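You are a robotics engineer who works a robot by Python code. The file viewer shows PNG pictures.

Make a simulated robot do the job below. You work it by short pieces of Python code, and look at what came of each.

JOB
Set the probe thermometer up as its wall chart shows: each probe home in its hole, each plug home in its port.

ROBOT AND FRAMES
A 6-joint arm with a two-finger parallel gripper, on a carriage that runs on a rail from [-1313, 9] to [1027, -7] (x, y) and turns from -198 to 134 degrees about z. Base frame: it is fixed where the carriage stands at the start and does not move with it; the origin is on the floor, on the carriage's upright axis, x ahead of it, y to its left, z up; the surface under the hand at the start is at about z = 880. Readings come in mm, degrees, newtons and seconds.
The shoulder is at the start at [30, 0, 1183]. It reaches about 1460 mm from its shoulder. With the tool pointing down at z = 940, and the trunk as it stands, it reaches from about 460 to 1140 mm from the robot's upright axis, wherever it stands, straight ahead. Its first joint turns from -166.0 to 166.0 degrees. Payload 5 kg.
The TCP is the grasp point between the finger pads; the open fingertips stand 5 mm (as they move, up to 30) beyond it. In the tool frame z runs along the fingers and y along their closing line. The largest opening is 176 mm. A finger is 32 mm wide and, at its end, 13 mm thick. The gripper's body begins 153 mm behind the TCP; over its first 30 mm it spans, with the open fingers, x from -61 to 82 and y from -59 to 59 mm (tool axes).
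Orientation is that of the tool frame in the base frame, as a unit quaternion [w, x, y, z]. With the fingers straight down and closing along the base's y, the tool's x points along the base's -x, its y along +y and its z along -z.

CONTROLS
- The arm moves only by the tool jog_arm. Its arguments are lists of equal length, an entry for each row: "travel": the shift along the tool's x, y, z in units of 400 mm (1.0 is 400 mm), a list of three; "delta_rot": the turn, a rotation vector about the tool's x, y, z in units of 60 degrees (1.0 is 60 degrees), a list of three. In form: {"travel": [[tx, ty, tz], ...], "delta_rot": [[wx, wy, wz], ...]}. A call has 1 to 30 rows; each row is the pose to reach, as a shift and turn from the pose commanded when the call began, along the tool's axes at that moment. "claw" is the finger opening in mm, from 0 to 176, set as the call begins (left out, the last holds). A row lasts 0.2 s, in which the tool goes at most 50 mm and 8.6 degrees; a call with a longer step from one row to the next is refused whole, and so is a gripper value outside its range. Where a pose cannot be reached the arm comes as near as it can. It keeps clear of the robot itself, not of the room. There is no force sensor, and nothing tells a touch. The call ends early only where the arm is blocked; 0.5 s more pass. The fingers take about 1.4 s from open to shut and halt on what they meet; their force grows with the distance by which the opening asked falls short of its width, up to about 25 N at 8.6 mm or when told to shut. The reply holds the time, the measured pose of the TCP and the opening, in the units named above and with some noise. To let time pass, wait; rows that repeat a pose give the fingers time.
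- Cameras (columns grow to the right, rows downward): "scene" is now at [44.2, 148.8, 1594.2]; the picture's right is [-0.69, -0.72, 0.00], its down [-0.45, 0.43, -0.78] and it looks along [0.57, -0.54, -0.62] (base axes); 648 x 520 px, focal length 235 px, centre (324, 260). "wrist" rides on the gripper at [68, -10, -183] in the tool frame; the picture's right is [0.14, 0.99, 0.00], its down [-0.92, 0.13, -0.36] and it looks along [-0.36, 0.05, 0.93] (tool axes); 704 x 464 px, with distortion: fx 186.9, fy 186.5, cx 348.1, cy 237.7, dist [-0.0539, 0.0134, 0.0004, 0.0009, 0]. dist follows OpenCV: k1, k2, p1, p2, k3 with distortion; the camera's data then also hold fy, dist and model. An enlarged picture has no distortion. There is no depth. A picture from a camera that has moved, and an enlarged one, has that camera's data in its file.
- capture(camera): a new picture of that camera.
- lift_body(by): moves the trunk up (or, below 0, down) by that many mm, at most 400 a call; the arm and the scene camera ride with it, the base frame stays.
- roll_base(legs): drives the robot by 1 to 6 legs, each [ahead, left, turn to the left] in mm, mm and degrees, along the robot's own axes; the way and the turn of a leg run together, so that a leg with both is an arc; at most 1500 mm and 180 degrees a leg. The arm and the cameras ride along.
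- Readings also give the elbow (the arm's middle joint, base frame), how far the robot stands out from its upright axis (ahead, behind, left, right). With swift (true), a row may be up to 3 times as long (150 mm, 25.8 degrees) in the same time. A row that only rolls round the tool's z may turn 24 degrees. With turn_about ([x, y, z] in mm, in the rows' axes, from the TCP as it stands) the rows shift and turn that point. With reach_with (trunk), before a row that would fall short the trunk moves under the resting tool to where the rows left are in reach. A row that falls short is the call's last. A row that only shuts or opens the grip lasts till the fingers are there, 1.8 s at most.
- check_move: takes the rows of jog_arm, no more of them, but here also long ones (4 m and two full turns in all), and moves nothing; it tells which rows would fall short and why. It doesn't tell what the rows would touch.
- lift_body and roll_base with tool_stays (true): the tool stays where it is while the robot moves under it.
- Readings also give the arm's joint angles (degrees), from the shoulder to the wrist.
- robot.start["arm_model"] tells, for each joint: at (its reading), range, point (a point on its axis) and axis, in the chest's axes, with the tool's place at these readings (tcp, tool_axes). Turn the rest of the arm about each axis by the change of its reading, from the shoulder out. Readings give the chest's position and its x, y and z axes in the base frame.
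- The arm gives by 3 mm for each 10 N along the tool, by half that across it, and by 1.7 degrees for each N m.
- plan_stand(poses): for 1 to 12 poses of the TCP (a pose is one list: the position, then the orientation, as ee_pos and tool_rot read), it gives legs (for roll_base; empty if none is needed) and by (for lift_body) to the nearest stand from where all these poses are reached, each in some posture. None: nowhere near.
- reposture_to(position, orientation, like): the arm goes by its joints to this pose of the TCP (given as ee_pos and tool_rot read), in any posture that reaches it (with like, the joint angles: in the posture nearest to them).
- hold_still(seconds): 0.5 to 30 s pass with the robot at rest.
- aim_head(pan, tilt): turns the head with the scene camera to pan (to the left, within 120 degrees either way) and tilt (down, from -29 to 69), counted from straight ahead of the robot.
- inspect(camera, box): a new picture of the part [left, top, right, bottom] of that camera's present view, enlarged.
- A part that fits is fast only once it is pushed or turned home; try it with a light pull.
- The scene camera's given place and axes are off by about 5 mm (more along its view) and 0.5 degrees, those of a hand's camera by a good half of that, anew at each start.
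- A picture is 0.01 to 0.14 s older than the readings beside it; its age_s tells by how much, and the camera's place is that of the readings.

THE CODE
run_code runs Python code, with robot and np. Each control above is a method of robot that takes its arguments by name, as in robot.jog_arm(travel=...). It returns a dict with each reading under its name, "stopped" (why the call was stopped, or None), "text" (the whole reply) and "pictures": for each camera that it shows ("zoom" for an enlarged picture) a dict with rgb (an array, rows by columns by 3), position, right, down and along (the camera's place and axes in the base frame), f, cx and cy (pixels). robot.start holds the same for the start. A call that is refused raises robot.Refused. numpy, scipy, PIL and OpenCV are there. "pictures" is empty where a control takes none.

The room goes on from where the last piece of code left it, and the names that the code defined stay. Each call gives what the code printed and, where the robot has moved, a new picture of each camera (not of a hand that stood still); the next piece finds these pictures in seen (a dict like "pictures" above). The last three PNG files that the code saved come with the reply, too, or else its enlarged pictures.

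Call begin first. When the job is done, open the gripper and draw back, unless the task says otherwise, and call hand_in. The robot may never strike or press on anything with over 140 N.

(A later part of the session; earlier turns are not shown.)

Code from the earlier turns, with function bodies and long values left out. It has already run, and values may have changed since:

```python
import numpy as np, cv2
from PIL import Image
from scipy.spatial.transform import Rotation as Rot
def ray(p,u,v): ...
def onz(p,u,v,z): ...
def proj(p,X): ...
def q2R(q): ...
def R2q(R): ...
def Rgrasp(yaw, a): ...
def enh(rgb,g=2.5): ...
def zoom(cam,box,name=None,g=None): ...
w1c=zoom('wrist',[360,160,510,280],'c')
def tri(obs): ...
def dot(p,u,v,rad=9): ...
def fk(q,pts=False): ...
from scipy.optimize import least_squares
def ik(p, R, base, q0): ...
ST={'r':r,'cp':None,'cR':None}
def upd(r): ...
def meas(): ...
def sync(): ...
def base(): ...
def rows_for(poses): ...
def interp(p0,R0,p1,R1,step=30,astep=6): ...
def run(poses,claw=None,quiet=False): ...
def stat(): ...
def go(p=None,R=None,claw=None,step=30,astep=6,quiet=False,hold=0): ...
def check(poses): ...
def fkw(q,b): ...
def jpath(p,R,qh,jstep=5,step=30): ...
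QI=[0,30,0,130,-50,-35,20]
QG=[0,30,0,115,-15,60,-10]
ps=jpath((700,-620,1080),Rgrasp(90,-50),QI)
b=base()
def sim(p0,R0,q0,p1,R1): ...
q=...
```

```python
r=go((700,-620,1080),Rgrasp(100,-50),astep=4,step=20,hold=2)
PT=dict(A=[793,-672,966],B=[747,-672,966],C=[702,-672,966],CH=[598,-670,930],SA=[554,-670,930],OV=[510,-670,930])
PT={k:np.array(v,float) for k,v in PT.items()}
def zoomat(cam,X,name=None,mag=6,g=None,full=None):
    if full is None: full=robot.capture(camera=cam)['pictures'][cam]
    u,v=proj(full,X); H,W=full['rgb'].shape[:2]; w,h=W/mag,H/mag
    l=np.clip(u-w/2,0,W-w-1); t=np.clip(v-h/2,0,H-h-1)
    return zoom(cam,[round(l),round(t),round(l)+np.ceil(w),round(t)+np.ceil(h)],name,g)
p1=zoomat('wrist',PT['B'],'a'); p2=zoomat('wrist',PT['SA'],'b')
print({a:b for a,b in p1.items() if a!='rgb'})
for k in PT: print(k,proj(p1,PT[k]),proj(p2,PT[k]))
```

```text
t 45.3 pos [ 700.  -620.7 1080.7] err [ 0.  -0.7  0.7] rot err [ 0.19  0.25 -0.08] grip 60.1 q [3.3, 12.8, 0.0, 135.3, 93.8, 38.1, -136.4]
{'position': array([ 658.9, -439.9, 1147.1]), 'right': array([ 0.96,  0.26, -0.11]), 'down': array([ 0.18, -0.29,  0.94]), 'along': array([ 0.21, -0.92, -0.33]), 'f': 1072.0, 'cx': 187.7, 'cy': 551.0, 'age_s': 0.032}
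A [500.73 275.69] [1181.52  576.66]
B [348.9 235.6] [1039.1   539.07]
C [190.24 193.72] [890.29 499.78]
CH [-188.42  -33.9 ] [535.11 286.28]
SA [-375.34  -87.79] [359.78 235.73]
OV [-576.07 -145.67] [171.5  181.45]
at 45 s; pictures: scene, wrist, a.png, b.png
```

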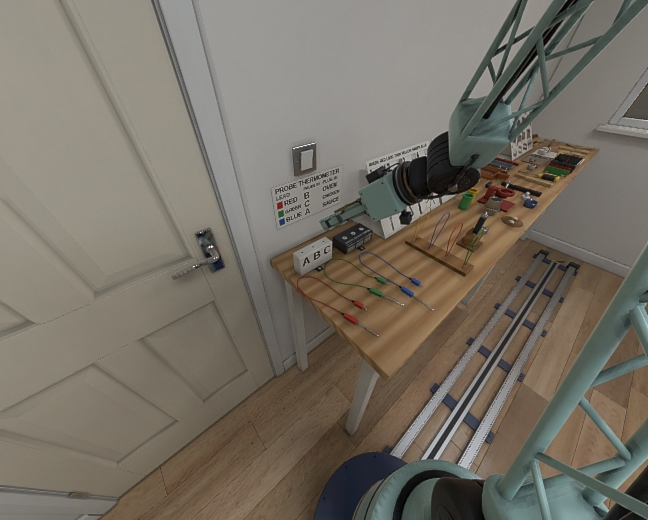

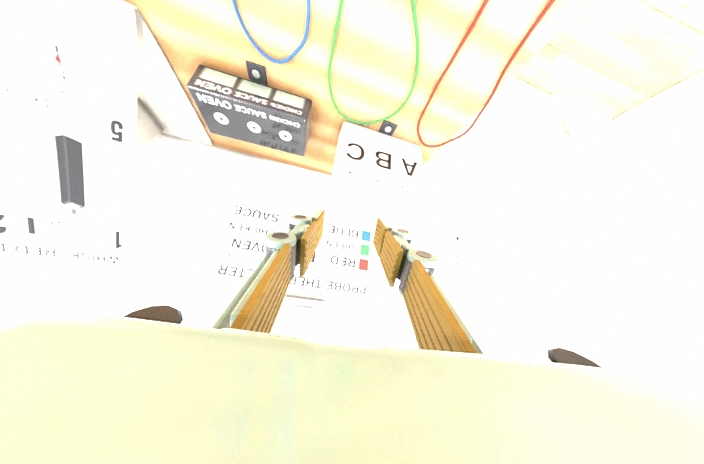

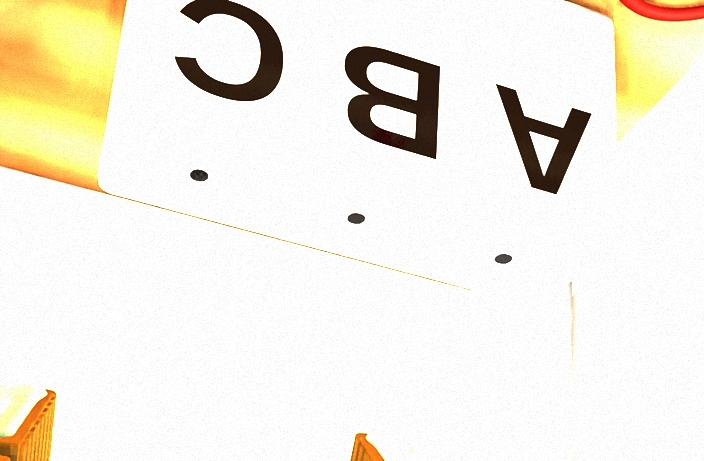

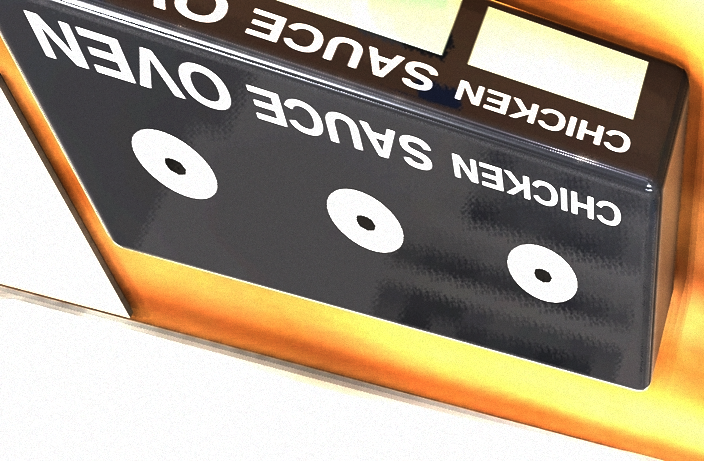

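```python
def finddot(p,X,rad=40,thr=190):
    u,v=proj(p,X); g=p['rgb'].astype(float).mean(2); H,W=g.shape
    n,lab,st,cen=cv2.connectedComponentsWithStats((cv2.GaussianBlur(g,(0,0),0.8)<thr).astype(np.uint8))
    best=None
    for i in range(1,n):
        x,y,w,h,a=st[i]
        if a<20 or w>60 or h>60 or a<0.5*w*h or x<3 or y<3 or x+w>W-3 or y+h>H-3: continue
        d=np.hypot(*(cen[i]-[u,v]))
        if d<rad and (best is None or d<best[0]): best=(d,i)
    if best is None: return None
    return tuple(cen[best[1]])
OBS=[]; VW=[]
def collect(keys=('B','SA')):
    upd(robot.hold_still(seconds=0.5))
    full=robot.capture(camera='wrist')['pictures']['wrist']; vi=len(VW); VW.append(dict(r=ST['r'],full=full,cp=ST['cp'].copy(),cR=ST['cR'].copy()))
    out=[]
    for grp in (('A','B','C'),('CH','SA','OV')):
        if grp[1] not in keys: continue
        done=set()
        for c in (grp[1],grp[0],grp[2]):
            if c in done: continue
            u,v=proj(full,PT[c])
            if not(10<u<694 and 10<v<330): continue
            p=zoomat('wrist',PT[c],full=full)
            for k in grp:
                if k in done: continue
                d=finddot(p,PT[k])
                if d: OBS.append((vi,k,p,d)); done.add(k); out.append((k,np.round(np.array(d)-proj(p,PT[k]),1).tolist()))
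    print(vi,out)
collect()
for pos,R in [((745,-640,1035),Rgrasp(105,-45)),((640,-630,1040),Rgrasp(125,-55)),((555,-630,1000),Rgrasp(100,-50)),((560,-650,1030),Rgrasp(100,-20)),((690,-680,1050),Rgrasp(100,-10))]:
    go(pos,R,astep=4,step=20,hold=1); collect()
```

```text
0 [('A', [1.8, -17.3]), ('B', [6.4, -17.6]), ('C', [7.9, -18.8]), ('CH', [7.0, -11.1]), ('SA', [5.4, -13.1]), ('OV', [3.4, -15.4])]
t 47.0 pos [ 744.9 -640.4 1033.9] err [-0.1 -0.4 -1.1] rot err [ 0.03  0.   -0.13] grip 60.1 q [-2.6, 16.0, 0.0, 135.3, 93.3, 34.5, -137.2]
1 [('A', [1.7, -20.2]), ('B', [7.6, -20.3]), ('C', [10.2, -21.8]), ('CH', [10.8, -12.0]), ('SA', [9.9, -14.3]), ('OV', [8.7, -16.9])]
t 49.1 pos [ 640.3 -630.3 1040.5] err [ 0.3 -0.3  0.5] rot err [0.14 0.07 0.15] grip 60.1 q [12.2, 27.3, 0.0, 120.0, 70.5, 59.9, -141.4]
2 [('B', [0.1, -17.6]), ('C', [0.8, -19.4]), ('CH', [-2.3, -14.9]), ('SA', [-4.0, -19.2]), ('OV', [-7.6, -25.8])]
t 51.4 pos [ 554.  -628.  1000.3] err [-1.   2.   0.3] rot err [-0.23  0.07  0.16] grip 60.1 q [13.2, 26.6, 0.0, 125.6, 90.0, 43.7, -142.7]
3 [('CH', [1.8, -13.3]), ('SA', [0.2, -14.9]), ('OV', [-1.7, -16.8])]
t 54.2 pos [ 560.  -649.9 1031.2] err [0.  0.1 1.2] rot err [0.02 0.3  0.08] grip 60.1 q [0.4, 23.3, 0.0, 109.1, 25.6, 37.5, -70.4]
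4 [('A', [-3.6, -9.9]), ('B', [0.4, -10.2]), ('C', [1.7, -11.4]), ('CH', [-0.1, -5.8]), ('SA', [-2.2, -7.7]), ('OV', [-4.3, -9.9])]
t 56.5 pos [ 690.1 -678.8 1052.1] err [0.1 1.2 2.1] rot err [-0.05  0.44 -0.27] grip 60.1 q [-13.5, 20.7, 0.0, 108.2, 8.5, 43.0, -42.9]
5 [('A', [-6.0, -1.5]), ('B', [0.3, -1.1]), ('C', [3.2, -1.7]), ('CH', [3.5, 5.1]), ('SA', [2.6, 3.4]), ('OV', [1.8, 1.5])]
at 57 s; pictures: scene, wrist, 064_zoom.png, 068_zoom.png, 069_zoom.png
```

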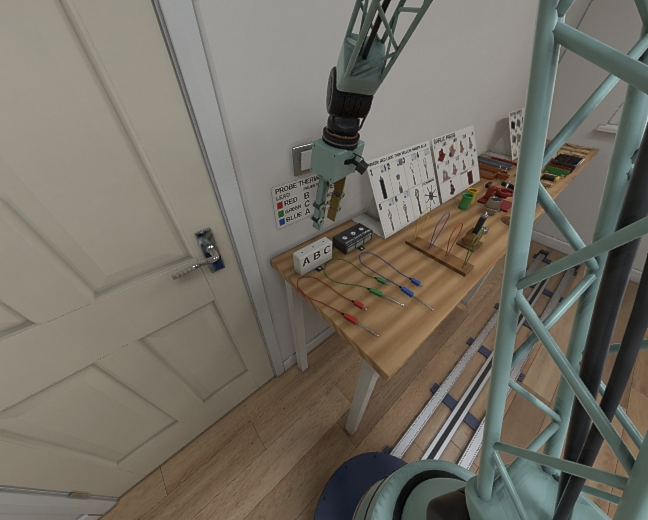

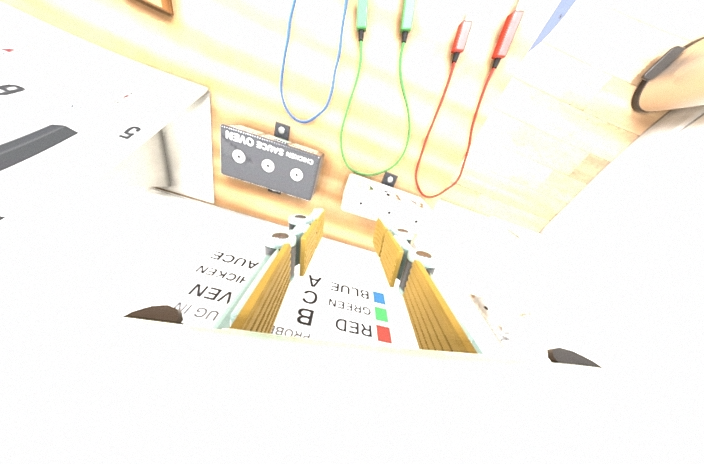

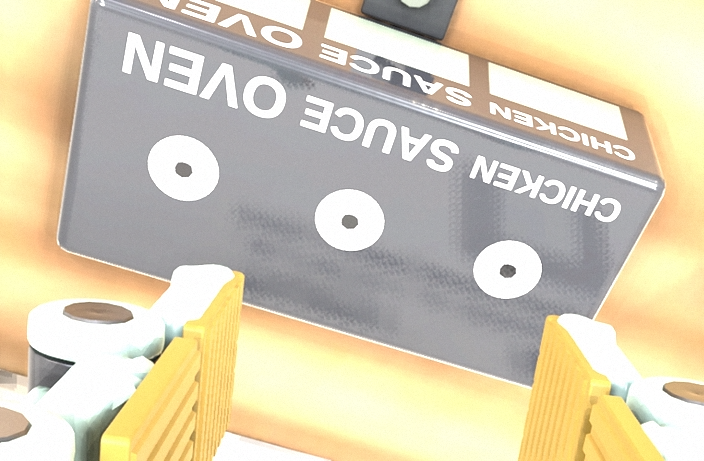

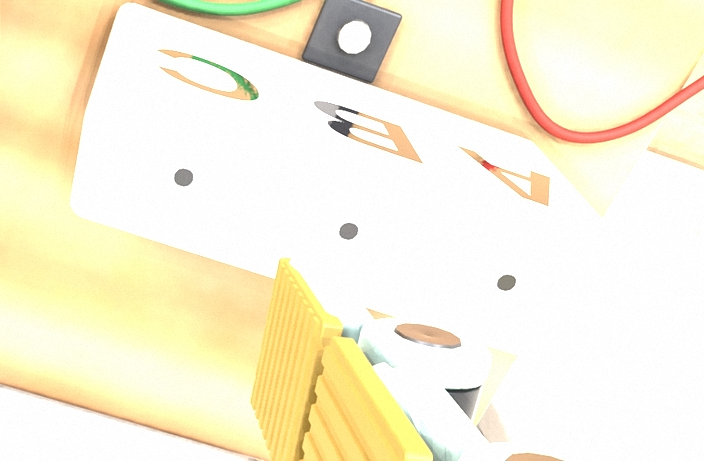

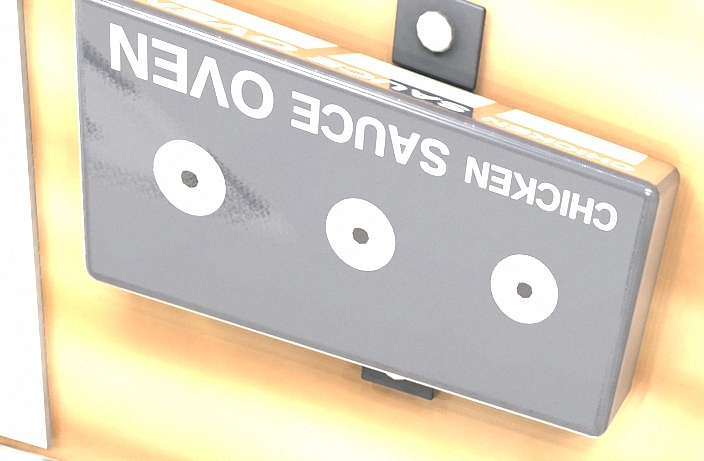

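```python
for pos,R in [((650,-660,1080),Rgrasp(150,-10)),((650,-660,1080),Rgrasp(50,-5)),((660,-690,1120),Rgrasp(90,0))]:
    go(pos,R,astep=7,step=20,hold=1); collect()
def corr(p,x):
    Rc=np.c_[p['right'],p['down'],p['along']]; U,_,Vt=np.linalg.svd(Rc); Rc=U@Vt
    q=dict(p); q['position']=np.array(p['position'])+Rc@x[:3]; R2=Rc@Rot.from_rotvec(np.radians(x[3:6])).as_matrix()
    q['right'],q['down'],q['along']=R2.T; return q
KEYS=list(PT)
def res(x):
    o=[]
    for vi,k,p,d in OBS:
        i=KEYS.index(k); o+=list(proj(corr(p,x[:6]),x[6+3*i:9+3*i])-d)
    return np.r_[o,x[:3]/3*1.5,x[3:6]/0.3*1.5]
s=least_squares(res,np.r_[np.zeros(6),np.concatenate([PT[k] for k in KEYS])])
print(s.x[:6]); print(s.x[6:].reshape(-1,3)); e=s.fun[:-6].reshape(-1,2); print('rms',e.std())
for vi in range(len(VW)): print(vi,np.round([ee for ee,o in zip(e,OBS) if o[0]==vi],1).tolist())
cov=np.linalg.inv(s.jac.T@s.jac)*e.var(); print(np.sqrt(np.diag(cov)))
for V in VW:
    R=q2R(V['r']['tool_rot']); print(R.T@(V['full']['position']-V['r']['ee_pos']),np.round(R.T@V['full']['along'],4).tolist())
for i in range(4):
    c=robot.capture(camera='wrist'); print(c['pictures']['wrist']['position'],c['pictures']['wrist']['along'].tolist(),c.get('ee_pos'))
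```

```text
t 59.1 pos [ 651.1 -660.  1081. ] err [1.1 0.  1. ] rot err [-0.06  0.05  0.22] grip 60.1 q [-8.0, 23.2, 0.0, 100.0, 11.9, 57.8, -99.4]
6 [('A', [-1.3, -13.8]), ('B', [1.0, -11.6]), ('C', [2.7, -11.3]), ('CH', [-0.6, -7.4]), ('SA', [-0.4, -10.3]), ('OV', [-0.2, -14.2])]
t 63.2 pos [ 651.3 -659.8 1080.5] err [1.3 0.2 0.5] rot err [0.13 0.12 0.1 ] grip 60.1 q [-13.3, 20.9, 0.0, 103.4, -1.6, 51.0, 13.4]
7 [('A', [-0.8, 1.9]), ('B', [4.5, -2.6]), ('C', [5.7, -4.6]), ('CH', [8.2, -0.2]), ('SA', [-14.8, -15.6])]
t 65.4 pos [ 660.  -689.5 1120.1] err [0.  0.5 0.1] rot err [-0.    0.16  0.08] grip 60.1 q [-14.5, 23.2, 0.0, 93.9, -0.2, 62.7, -26.3]
8 [('A', [-2.9, -4.1]), ('B', [2.0, -4.5]), ('C', [4.0, -5.4]), ('CH', [4.7, -0.9]), ('SA', [3.7, -2.0]), ('OV', [2.7, -3.2])]
[ 1.42 -1.16  0.37 -0.35 -0.41 -0.25]
[[ 792.73 -673.19  960.58]
 [ 747.76 -673.17  960.42]
 [ 702.73 -672.99  960.27]
 [ 597.65 -672.32  925.52]
 [ 552.77 -670.77  926.53]
 [ 507.79 -671.54  925.64]]
rms 3.0539283549175402
0 [[0.8, 0.5], [0.2, 0.7], [-0.1, 0.5], [-0.6, 0.4], [-2.5, -0.6], [-0.7, 0.5]]
1 [[-0.9, 2.0], [-1.2, 2.0], [-1.2, 1.9], [-0.9, 2.1], [-4.7, 0.2], [-0.8, 1.8]]
2 [[3.8, -0.8], [4.1, -1.0], [1.8, -1.0], [2.0, -0.3], [-0.3, -0.3]]
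3 [[-2.3, -0.6], [-1.6, 0.1], [-2.8, -1.2]]
4 [[-3.4, 0.1], [-3.6, 0.4], [-3.5, 0.5], [-1.4, 1.2], [1.0, -0.7], [0.9, 1.1]]
5 [[1.3, -5.0], [0.8, -4.4], [0.7, -4.4], [1.6, -4.8], [1.3, -8.6], [2.7, -5.2]]
6 [[-0.7, 1.2], [-1.3, 2.0], [-1.7, 2.5], [-1.5, 2.5], [1.8, 1.3], [-1.5, 2.8]]
7 [[0.1, -1.5], [-0.3, -0.9], [-0.5, -1.0], [0.1, -2.0], [19.0, 10.9]]
8 [[0.8, 2.2], [0.4, 2.6], [0.0, 2.7], [0.1, 1.8], [-0.2, -1.8], [0.5, 0.9]]
[0.87 1.2  0.52 0.19 0.14 0.11 0.64 0.63 0.89 0.53 0.55 0.77 0.46 0.52
 0.75 0.41 0.52 0.72 0.42 0.53 0.7  0.46 0.59 0.71]
[  68.83   -9.23 -184.19] [-0.3578, 0.0492, 0.9325]
[  68.98   -8.53 -184.63] [-0.3589, 0.0481, 0.9322]
[  67.69   -9.92 -182.78] [-0.3595, 0.0472, 0.9319]
[  67.61   -9.88 -183.03] [-0.3592, 0.0522, 0.9318]
[  70.24  -10.34 -184.33] [-0.3583, 0.0516, 0.9322]
[  68.25  -10.32 -183.2 ] [-0.3598, 0.0477, 0.9318]
[  70.1    -9.47 -182.26] [-0.3591, 0.0513, 0.9319]
[  68.48  -11.04 -182.55] [-0.3601, 0.047, 0.9317]
[  69.58  -10.82 -182.57] [-0.3584, 0.0491, 0.9323]
[ 649.7 -619.2 1302.7] [0.0465, -0.361, -0.9314] None
[ 649.7 -619.2 1302.7] [0.0465, -0.361, -0.9314] None
[ 649.7 -619.2 1302.7] [0.0465, -0.361, -0.9314] None
[ 649.7 -619.2 1302.7] [0.0465, -0.361, -0.9314] None
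at 66 s; pictures: scene, wrist, 081_zoom.png, 085_zoom.png, 086_zoom.png
```

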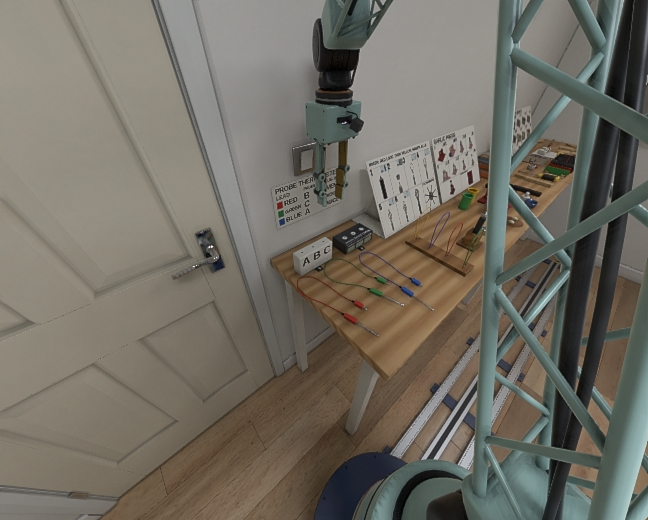

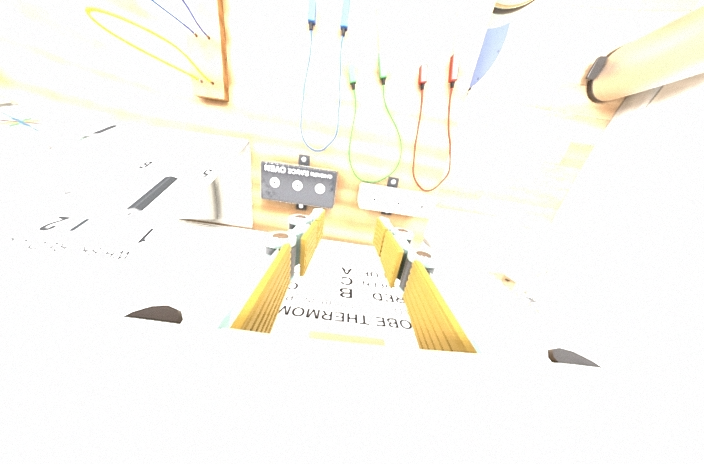

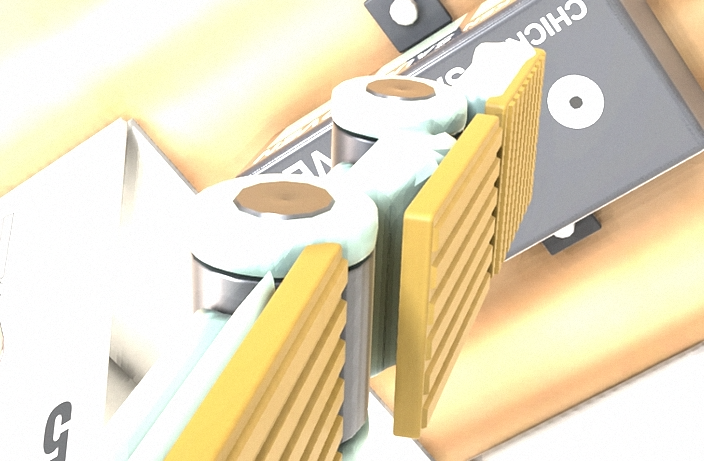

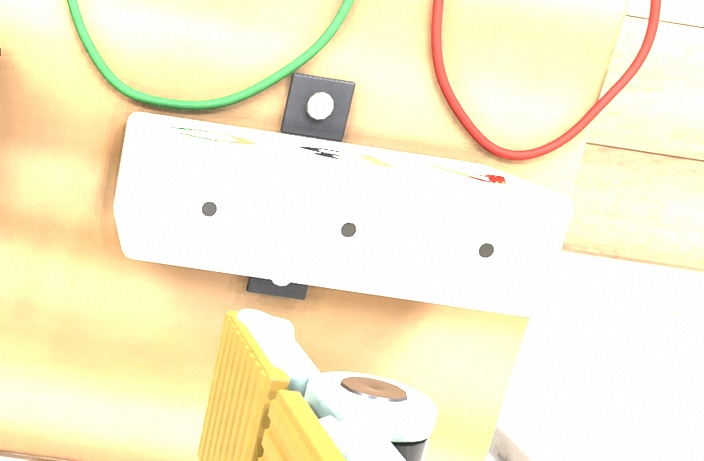

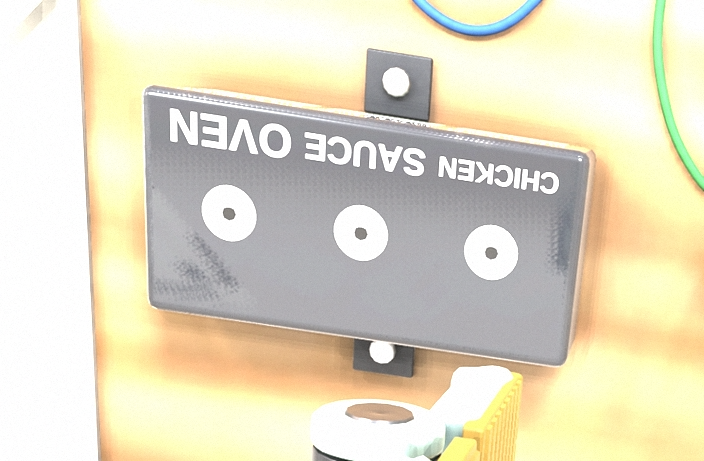

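```python
OBS=[o for o in OBS if not(o[0]==7 and o[1]=='SA')]
NV=len(VW)
def res(x):
    o=[]; xv=x[24:].reshape(NV,6)
    for vi,k,p,d in OBS:
        i=KEYS.index(k); o+=list((proj(corr(p,x[:6]+xv[vi]),x[6+3*i:9+3*i])-d)/0.3)
    return np.r_[o,x[:3]/2.5,x[3:6]/0.3,(xv[:,:3]/0.4).ravel(),(xv[:,3:]/0.07).ravel()]
s=least_squares(res,np.r_[np.zeros(6),np.concatenate([PT[k] for k in KEYS]),np.zeros(6*NV)])
print(s.x[:6]); print(s.x[6:24].reshape(-1,3)); e=s.fun[:2*len(OBS)]*0.3; print('rms',e.std()); print(s.x[24:].reshape(NV,6))
print(np.sqrt(np.diag(np.linalg.inv(s.jac.T@s.jac)))[:12])
XW=s.x[:6].copy()
for i,k in enumerate(KEYS): PT[k]=s.x[6+3*i:9+3*i].copy()
sa=zoomat('scene',(PT['C']+PT['CH'])/2+[0,0,0],'a',mag=6)
print({k:proj(sa,PT[k]) for k in KEYS},{a:b for a,b in sa.items() if a!='rgb'})
go(claw=16,hold=4)
fa=zoom('wrist',[290,190,408,268],'b',g=1.5)
fs=zoomat('scene',ST['cp']+[0,0,15],'c',mag=6)
```

```text
[ 0.02  1.52  0.99  0.03 -0.23 -0.16]
[[ 792.11 -673.73  961.52]
 [ 747.22 -673.47  961.5 ]
 [ 702.29 -673.2   961.52]
 [ 597.54 -672.46  926.77]
 [ 552.7  -672.15  926.82]
 [ 507.84 -671.86  926.83]]
rms 0.09648898124415144
[[-0.15  0.15  0.21 -0.03 -0.01 -0.03]
 [-0.24  0.16  0.12 -0.04 -0.05  0.01]
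 [ 0.41  0.16 -0.58  0.02  0.08 -0.02]
 [-0.18  0.01 -0.2   0.   -0.03  0.02]
 [ 0.29  0.02  1.13 -0.01 -0.03 -0.01]
 [ 0.02 -0.93  0.1   0.13  0.06  0.01]
 [-0.25  0.26 -0.31 -0.04 -0.03 -0.01]
 [ 0.1  -0.21 -0.    0.03  0.01  0.01]
 [ 0.01  0.43 -0.44 -0.06 -0.02  0.01]]
[0.56 0.56 0.74 0.09 0.08 0.09 0.54 0.4  0.56 0.48 0.36 0.53]
{'A': array([134.42, 338.78]), 'B': array([199.03, 304.92]), 'C': array([260.21, 272.79]), 'CH': array([387.23, 250.32]), 'SA': array([437.33, 222.96]), 'OV': array([485.08, 196.92])} {'position': array([1122.2, -193.5, 1454.2]), 'right': array([-0.76,  0.65,  0.  ]), 'down': array([ 0.44,  0.51, -0.74]), 'along': array([-0.49, -0.56, -0.67]), 'f': 1403.8, 'cx': 252.3, 'cy': 376.6, 'age_s': 0.028}
t 67.4 pos [ 660.  -689.3 1120.3] err [0.  0.7 0.3] rot err [-0.16  0.16 -0.  ] grip 16.4 q [-14.4, 23.2, 0.0, 94.0, -0.1, 62.6, -26.2]
at 67 s; pictures: scene, wrist, a.png, b.png, c.png
```

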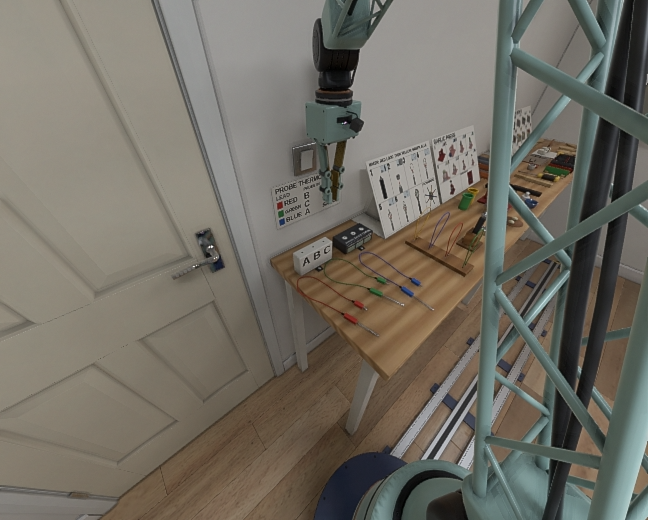

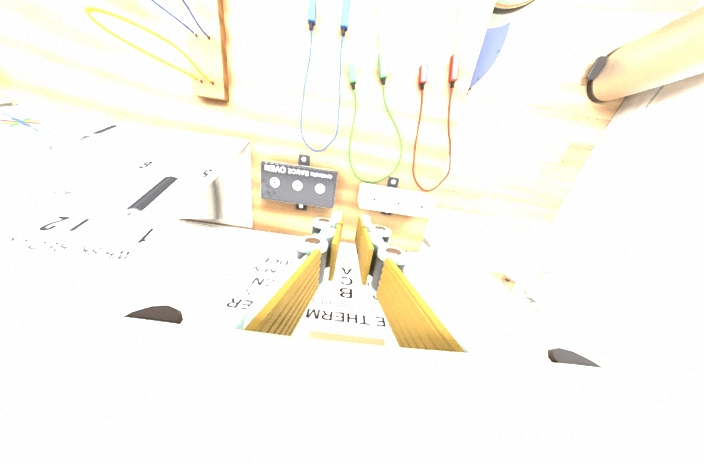

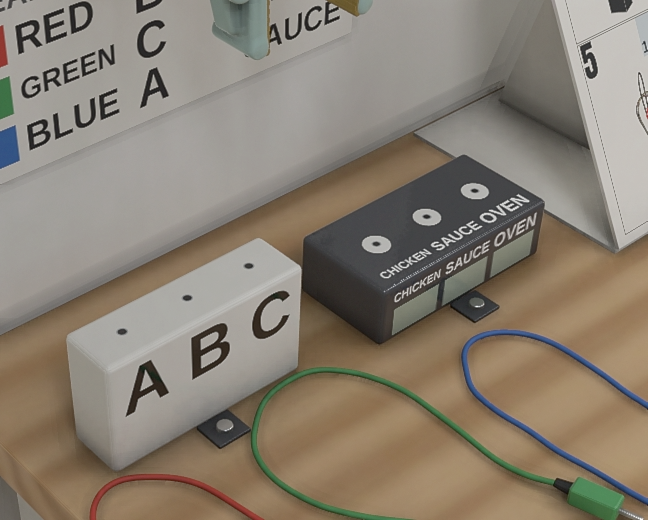

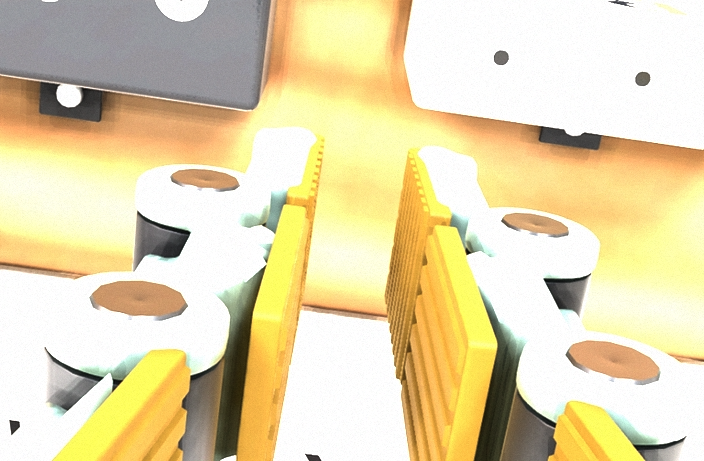

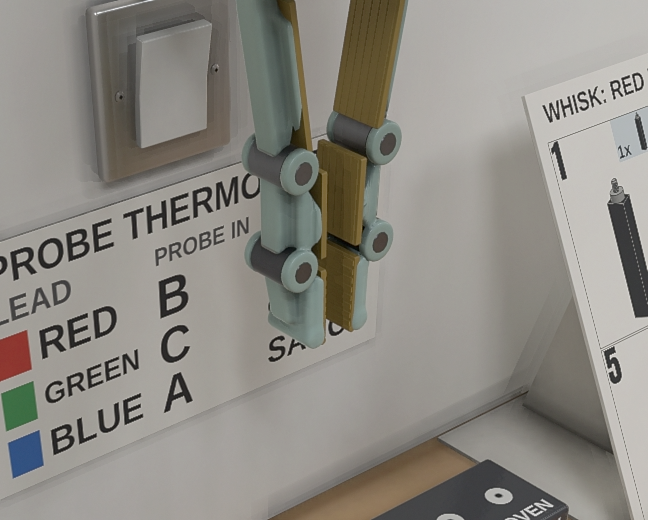

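```python
SD={k:dot(sa,*uv,rad=6) for k,uv in dict(A=(122,331),B=(187,298),C=(249,266),CH=(376,244),SA=(427,217),OV=(475,191)).items()}
print(SD)
SOBS=[(sa,PT[k],SD[k]) for k in KEYS]
def fitS():
    def f(x): return np.r_[np.concatenate([(proj(corr(p,x),X)-d)/0.5 for p,X,d in SOBS]),x[:3]/5,x[3:]/0.5]
    s=least_squares(f,np.zeros(6)); print('XS',s.x,(s.fun[:-6]*0.5).round(1)); return s.x
XS=fitS()
def CW(p): return corr(p,XW)
def CS(p): return corr(p,XS)
def intool(X):
    return ST['cR'].T@(X-ST['cp'])
X,e=tri([(CW(fa),324,138),(CS(fs),352,331)]);print(intool(X),e)
X,e=tri([(CW(fa),412,149),(CS(fs),322,346)]);print(intool(X),e)
X,e=tri([(CW(fa),204,180),(CS(fs),380,239)]);print('knuckle',intool(X),e)
X,e=tri([(CW(fa),535,224),(CS(fs),302,273)]);print('knuckle',intool(X),e)
X,e=tri([(CW(fa),139,299),(CS(fs),386,144)]);print('knuckle2',intool(X),e)
X,e=tri([(CW(fa),613,361),(CS(fs),302,174)]);print('knuckle2',intool(X),e)
Image.fromarray(enh(cv2.resize(fs['rgb'][220:370,230:410],None,fx=4,fy=4,interpolation=cv2.INTER_CUBIC),0.7)).save('a.png')
sb=zoomat('scene',(690,-400,885),'b',mag=5)
```

```text
{'A': (np.float64(121.66106391951323), np.float64(331.29893367070304)), 'B': (np.float64(186.83345718514516), np.float64(297.491552487579)), 'C': (np.float64(248.32038054401715), np.float64(265.5010049577918)), 'CH': (np.float64(375.85533177486064), np.float64(243.47932026613918)), 'SA': (np.float64(426.19857103089913), np.float64(216.2476106523151)), 'OV': (np.float64(474.23395489813333), np.float64(190.324521565127))}
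XS [ 2.78  1.31  1.48 -0.19  0.3  -0.1 ] [ 0.1 -0.  -0.1  0.  -0.1  0.   0.1  0.   0.  -0.  -0.1 -0. ]
[18.38 -9.91 25.28] [1.04, 1.04]
[16.87  8.35 28.5 ] [0.15, 0.15]
knuckle [ 19.83 -26.83 -20.62] [0.03, 0.03]
knuckle [ 19.14  25.39 -18.26] [0.16, 0.16]
knuckle2 [ 19.45 -27.79 -68.61] [0.09, 0.09]
knuckle2 [ 19.29  26.76 -68.15] [0.09, 0.09]
at 67 s; pictures: a.png, b.png
```

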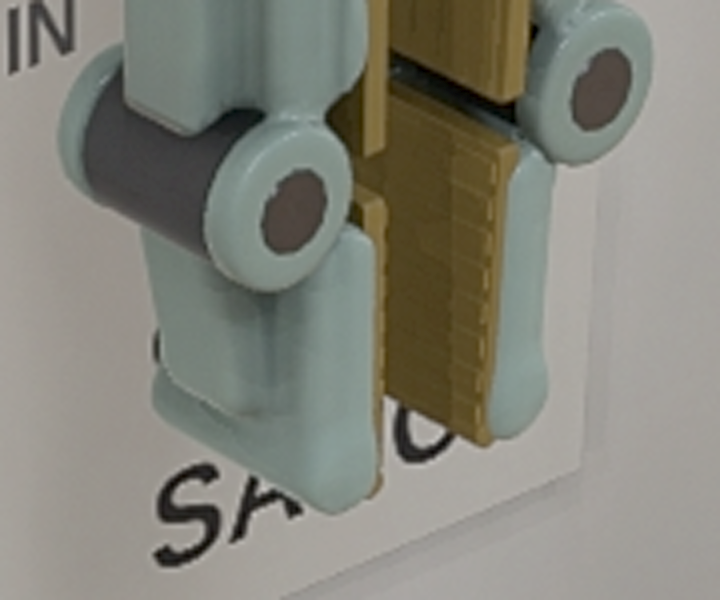

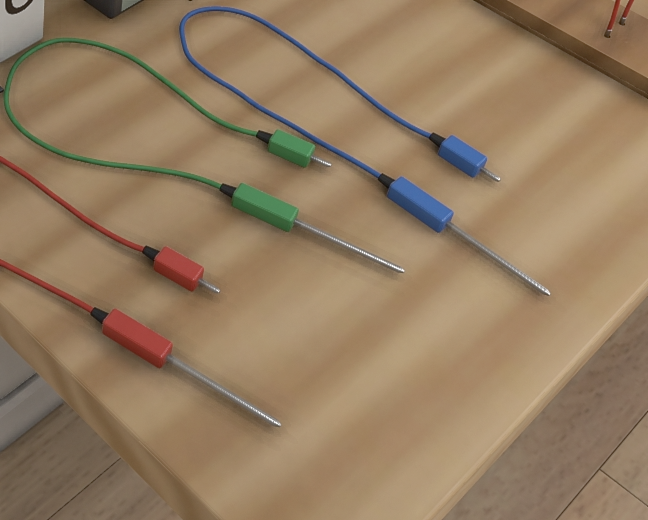

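```python
for n,a,b_ in [('r tail',(96,314),(165,404)),('rplug tail',(147,252),(165,339)),('g tail',(223,189),(183,244)),('gplug tail',(259,135),(180,166)),('b tail',(381,178),(301,137)),('bplug tail',(432,138),(328,49)),('btip',(550,294),(462,157)),('gtip',(404,270),(341,219)),('rtip',(280,424),(308,392))]:
    print(n,tri([(CS(sb),*a),(CW(w1c),*b_)]))
go((680,-520,1050),Rgrasp(100,15),claw=45,astep=5,step=25,quiet=True)
go((685,-470,960),Rgrasp(105,35),astep=4,step=20,hold=2)
wa=zoomat('wrist',(685,-430,887),'a',mag=4,g=2)
wb=zoomat('wrist',(635,-465,887),'b',mag=6,g=2)
```

```text
r tail (array([ 818.14, -454.59,  885.73]), [0.71, 0.71])
rplug tail (array([ 763.84, -466.43,  885.98]), [0.59, 0.59])
g tail (array([ 690.25, -469.78,  885.32]), [0.94, 0.94])
gplug tail (array([ 636.71, -484.73,  886.42]), [1.33, 1.33])
b tail (array([ 606.46, -409.16,  886.23]), [1.25, 1.25])
bplug tail (array([ 550.75, -408.08,  886.1 ]), [1.53, 1.53])
btip (array([ 603.35, -292.87,  880.61]), [0.86, 0.86])
gtip (array([ 655.9 , -360.31,  881.59]), [2.22, 2.22])
rtip (array([ 792.33, -343.86,  882.02]), [2.17, 2.17])
t 71.5 pos [ 684.7 -467.7  961.4] err [-0.3  2.3  1.4] rot err [-0.09  0.2  -0.28] grip 45.7 q [-18.8, 29.8, 0.0, 114.5, -22.2, 66.5, -22.2]
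at 72 s; pictures: scene, wrist, a.png, b.png
```

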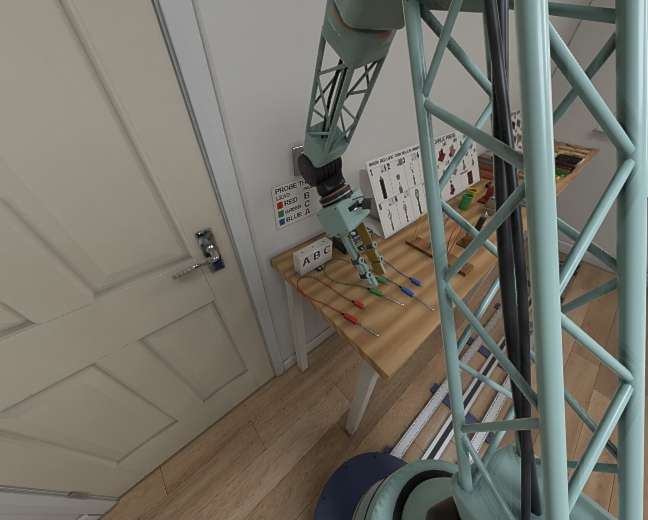

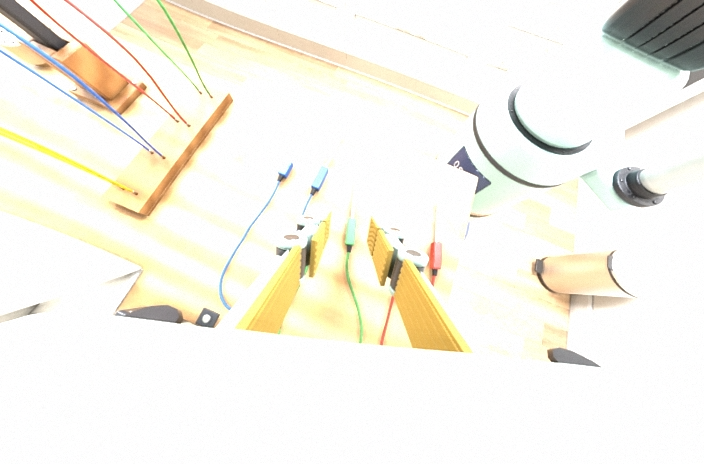

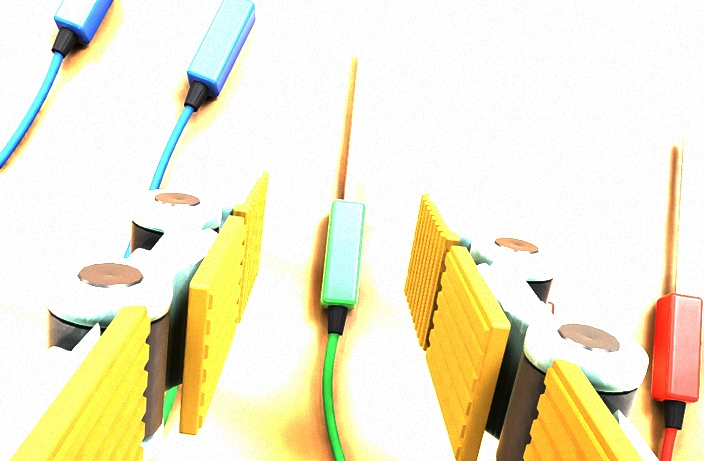

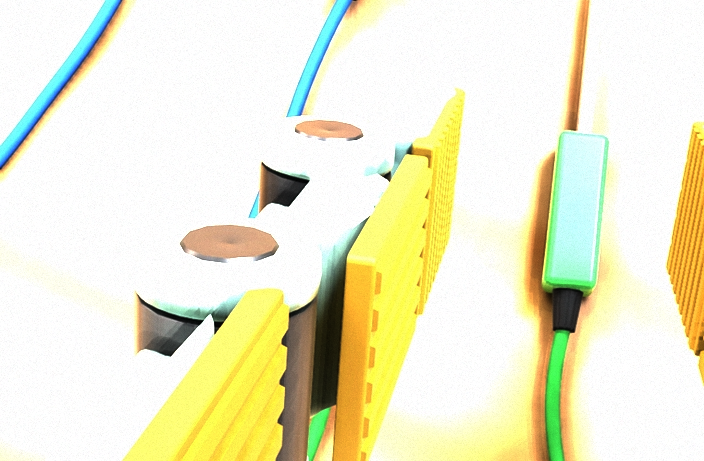

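```python
def crop(p,c,half=(90,70),k=4,name='a',g=None,draw=None):
    u0,v0=int(c[0]-half[0]),int(c[1]-half[1]); H,W=p['rgb'].shape[:2]
    u0=int(np.clip(u0,0,W-2*half[0])); v0=int(np.clip(v0,0,H-2*half[1]))
    im=cv2.resize(p['rgb'][v0:v0+2*half[1],u0:u0+2*half[0]],None,fx=k,fy=k,interpolation=cv2.INTER_CUBIC)
    if g is None: g=2.2 if W>700 else 0.75
    im=enh(im,g)
    q=dict(p); q['rgb']=im; q['f']=p['f']*k; q['cx']=(p['cx']-u0+0.5)*k-0.5; q['cy']=(p['cy']-v0+0.5)*k-0.5
    im=im.copy()
    if draw: draw(q,im)
    if name: Image.fromarray(im).save(name+'.png')
    return q
sg=zoomat('scene',(680,-430,887),None,mag=6)
c1=crop(CW(wb),(578,225),half=(80,115),k=3,name='a')
c2=crop(CS(sg),proj(CS(sg),(675,-425,887)),half=(130,80),k=4,name='b')
```

```text
at 72 s; pictures: a.png, b.png
```

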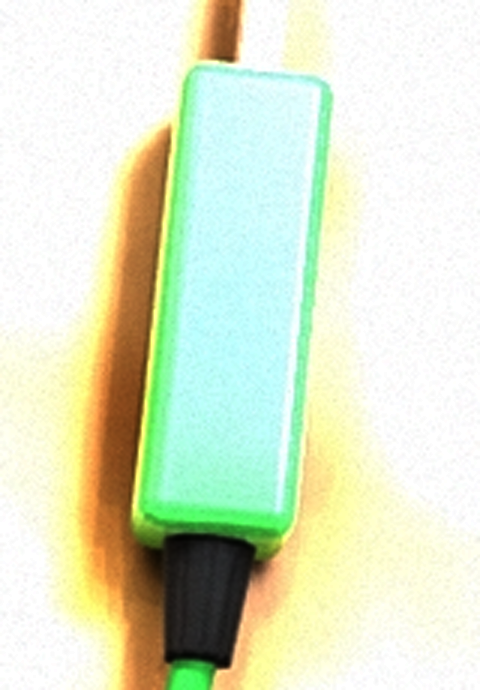

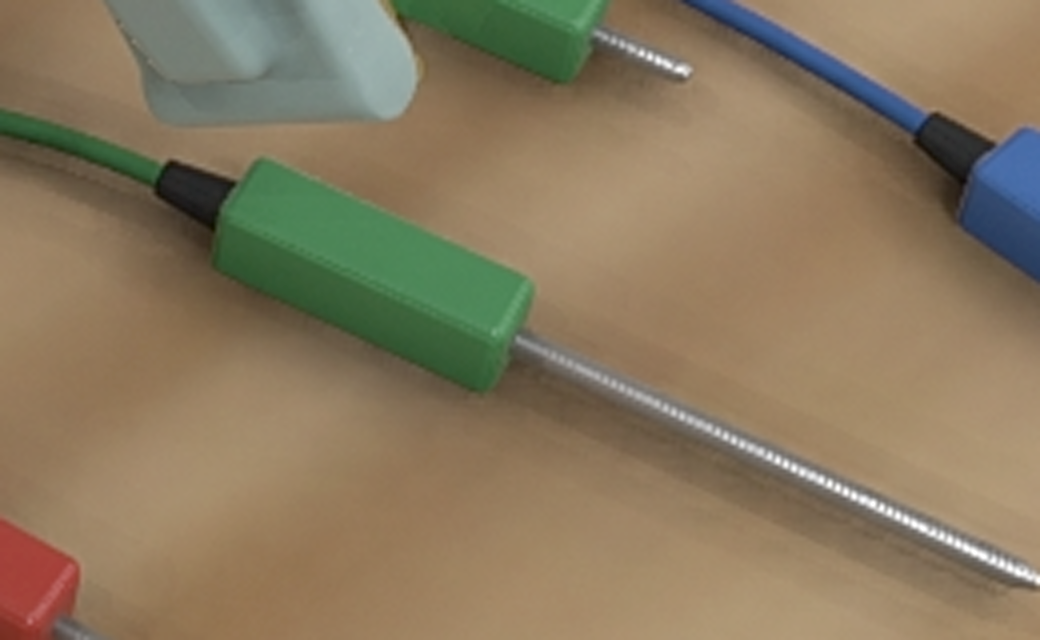

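```python
Q={}
for n,a,b_ in [('FL',(187,63),(537,281)),('FR',(335,74),(499,345)),('RL',(137,521),(260,154)),('RR',(296,533),(214,222)),('tail',(197,663),(163,178))]:
    Q[n],e=tri([(c1,*a),(c2,*b_)]); print(n,Q[n],e)
F=(Q['FL']+Q['FR'])/2; B=(Q['RL']+Q['RR'])/2; s_=F-B; print('len',np.linalg.norm(s_),'yaw',np.degrees(np.arctan2(s_[1],s_[0])),'w',np.linalg.norm(Q['FL']-Q['FR']),np.linalg.norm(Q['RL']-Q['RR']))
def onplane(p,u,v,X0,n):
    o,d=ray(p,u,v); return o+d*((X0-o)@n)/(d@n)
nn=np.cross(s_,[0,0,1]);nn/=np.linalg.norm(nn)
print('bottom',onplane(c2,213,274,Q['RR'],nn),onplane(c2,485,397,Q['FR'],nn))
print('root',onplane(c2,515,341,F,nn),'tip',onplane(c2,1045,585,F,nn), onplane(CS(sb),405,270.5,F,nn))
```

```text
FL [ 673.22 -425.52  893.24] [0.11, 0.11]
FR [ 685.13 -421.81  893.34] [0.15, 0.15]
RL [ 683.74 -463.08  893.26] [0.18, 0.18]
RR [ 696.3  -459.33  892.5 ] [0.34, 0.34]
tail [ 692.57 -471.13  888.1 ] [0.05, 0.05]
len 39.07954710218671 yaw 106.10884119733923 w 12.476960117337681 13.124811107689293
bottom [ 696.04 -458.44  882.67] [ 685.18 -421.99  882.74]
root [ 679.03 -423.17  888.  ] tip [ 659.61 -355.91  887.59] [ 659.68 -356.14  888.61]
at 72 s; pictures: none, as the robot has not moved
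```

```python
ZT=881.6
def avgpose(n=6):
    P=[];Rs=[]
    for i in range(n):
        r=upd(robot.hold_still(seconds=0.5)); P.append(r['ee_pos']); Rs.append(Rot.from_matrix(ST['cR'].T@q2R(r['tool_rot'])).as_rotvec())
    P=np.array(P);Rs=np.array(Rs)
    return P.mean(0),ST['cR']@Rot.from_rotvec(Rs.mean(0)).as_matrix(),P.std(0),np.degrees(Rs.std(0))
p,R,sp,sr=avgpose(12); print(p-ST['cp'],np.degrees(Rot.from_matrix(R@ST['cR'].T).as_rotvec()),sp,sr)
def grasp_pose(F,yaw,a,s0,h=2.0):
    R=Rgrasp(yaw,a); s=np.array([np.cos(np.radians(yaw)),np.sin(np.radians(yaw)),0])
    c=np.array(F,float)-s0*s; c[2]=ZT+h
    return c-R@np.array([-16,0,29.]),R
gp,gR=grasp_pose((679.0,-423.2,887.6),106.1,38,29)
print(gp)
go(gp+[0,0,20],gR,claw=36,step=12,hold=2)
p,R,sp,sr=avgpose(12); print(p-ST['cp'],np.degrees(Rot.from_matrix(R@ST['cR'].T).as_rotvec()),sp,sr)
wa=zoomat('wrist',(685,-440,887),'a',mag=6,g=2)
sg=zoomat('scene',(680,-445,887),'b',mag=6)
```

```text
[-0.4   2.3   1.32] [-0.09  0.2  -0.28] [0.   0.   0.04] [0. 0. 0.]
[ 688.5 -456.1  916.3]
t 78.8 pos [ 689.5 -455.2  936.1] err [ 1.   0.9 -0.2] rot err [0.15 0.25 0.23] grip 36.4 q [-19.8, 32.0, 0.0, 116.2, -24.4, 65.8, -20.2]
[ 0.9  0.9 -0.1] [0.15 0.25 0.23] [0. 0. 0.] [0. 0. 0.]
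at 85 s; pictures: scene, wrist, a.png, b.png
```

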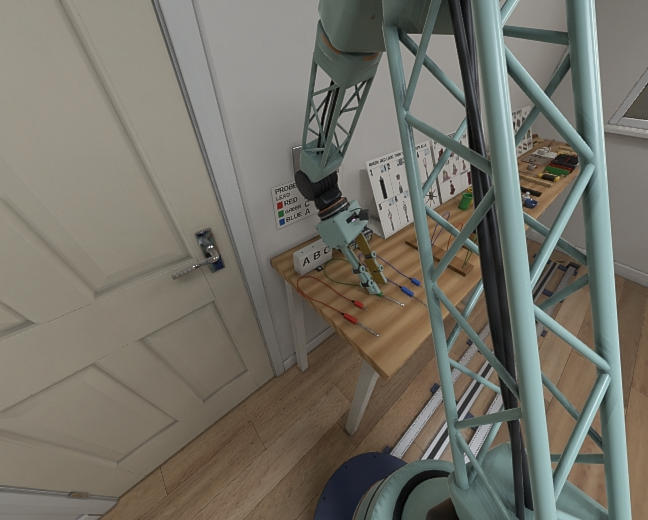

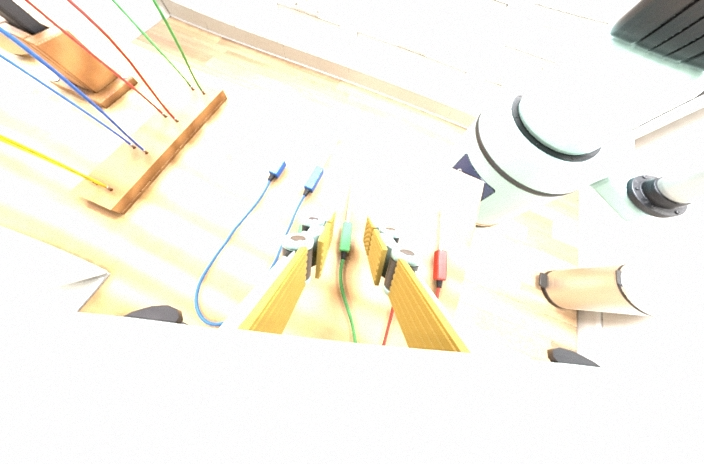

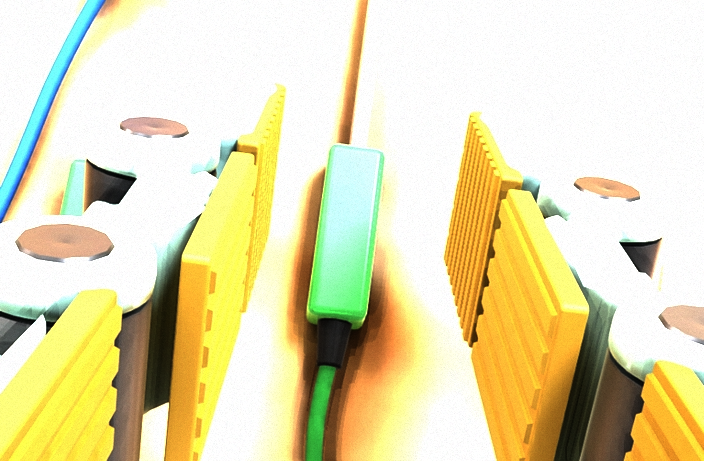

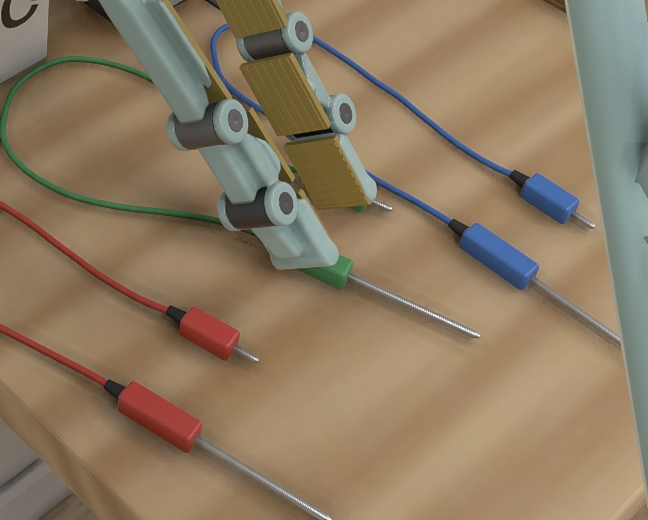

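```python
c2=crop(CS(sg),(325,220),half=(90,70),k=5,name='b')
c1=crop(CW(wa),(365,200),half=(140,130),k=3,name='a',g=1.5)
```

```text
at 85 s; pictures: b.png, a.png
```

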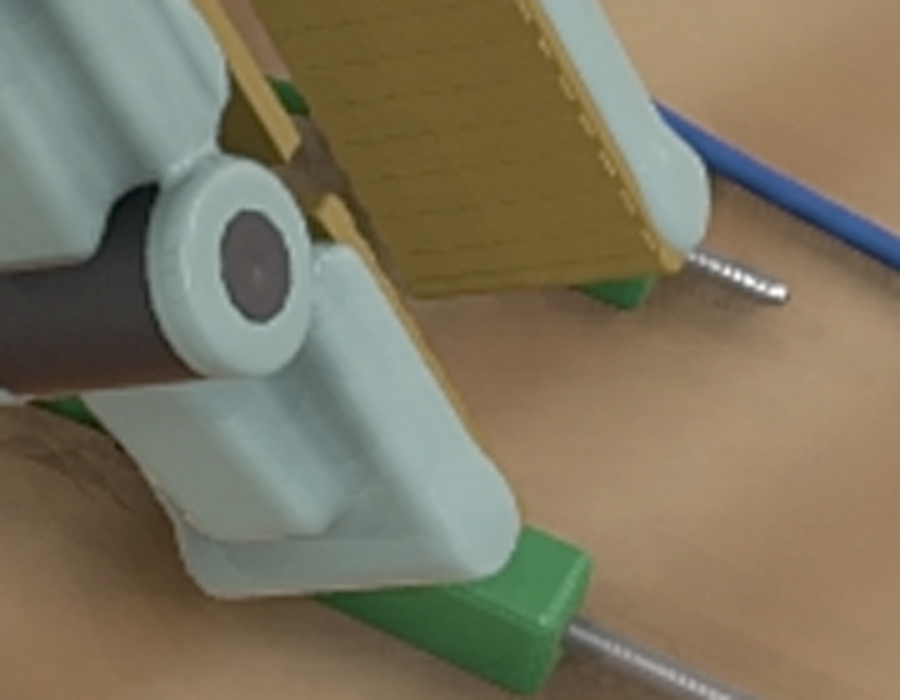

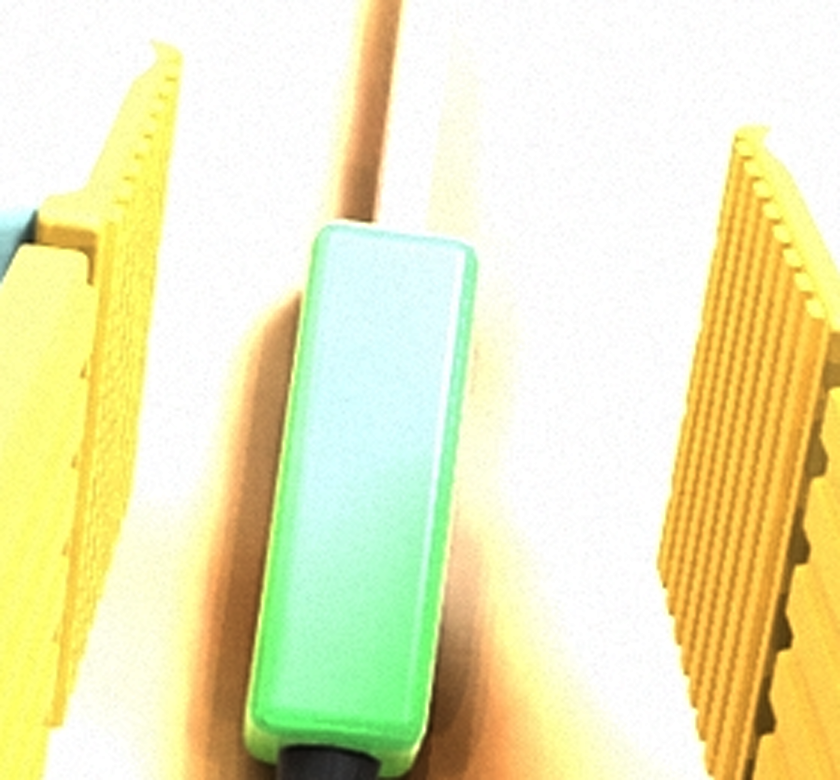

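```python
for n,a,b_ in [('pad front',(181,52),(672,275)),('pad low',(134,490),(412,298)),('hFL',(318,220),(592,556)),('hFR',(478,238),(552,620))]:
    X,e=tri([(c1,*a),(c2,*b_)]); print(n,X,intool(X),e)
# tool-frame camera model from calibration
Ts=[]
for V in VW:
    R=q2R(V['r']['tool_rot']); c=CW(V['full']); Ts.append(np.r_[R.T@(c['position']-V['r']['ee_pos']),Rot.from_matrix(R.T@np.c_[c['right'],c['down'],c['along']]).as_rotvec()])
TC=np.mean(Ts,0); print(TC)
def camtool(p):
    q=dict(p); q['position']=TC[:3].copy(); q['right'],q['down'],q['along']=Rot.from_rotvec(TC[3:]).as_matrix().T; return q
ct=camtool(c1)
for uv,y in [((181,52),-18.2),((134,490),-18.2),((735,135),18.2),((658,566),18.2)]:
    o,d=ray(ct,*uv); print(o+d*(29-o[2])/d[2], o+d*(y-o[1])/d[1])
```

```text
pad front [ 662.88 -431.48  923.37] [ 16.28 -17.79  29.13] [0.8, 0.8]
pad low [ 670.26 -455.37  905.34] [-14.52 -17.32  27.95] [0.64, 0.64]
hFL [ 672.64 -426.59  891.65] [-1.68 -7.05 55.35] [0.45, 0.45]
hFR [ 684.12 -423.36  893.36] [-0.69  4.87 53.95] [0.76, 0.76]
[  67.11   -9.69 -182.92   -0.3    -0.27    1.41]
[ 15.62 -18.31  29.  ] [ 16.29 -18.2   26.27]
[-15.48 -18.01  29.  ] [-17.38 -18.2   33.89]
[15.19 18.75 29.  ] [16.19 18.2  24.93]
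[-15.98  18.83  29.  ] [-14.15  18.2   24.32]
at 85 s; pictures: none, as the robot has not moved
```

```python
go(gp+gR@np.array([0,-1.0,0])+[0,0,-0.3],gR,step=6,hold=2)
sg=zoomat('scene',(680,-445,887),'a',mag=6)
go(claw=0,hold=2)
wa=zoomat('wrist',(685,-440,887),'b',mag=6,g=2)
go(ST['cp']+[0,0,30],step=8,hold=1)
sg2=zoomat('scene',(680,-435,910),'c',mag=6)
```

```text
t 86.2 pos [ 687.1 -456.1  916. ] err [-0.44  0.28 -0.  ] rot err [0.15 0.25 0.23] grip 36.4 q [-19.7, 33.7, 0.0, 116.7, -24.8, 63.9, -19.3]
t 87.4 pos [ 687.1 -456.1  916.1] err [-0.44  0.28  0.1 ] rot err [0.15 0.25 0.23] grip 13.2 q [-19.7, 33.6, 0.0, 116.7, -24.8, 63.9, -19.3]
t 88.6 pos [ 687.7 -455.3  946.6] err [0.16 1.08 0.6 ] rot err [0.06 0.18 0.12] grip 13.2 q [-19.7, 31.3, 0.0, 115.9, -24.2, 66.6, -20.8]
at 89 s; pictures: scene, wrist, a.png, b.png, c.png
```

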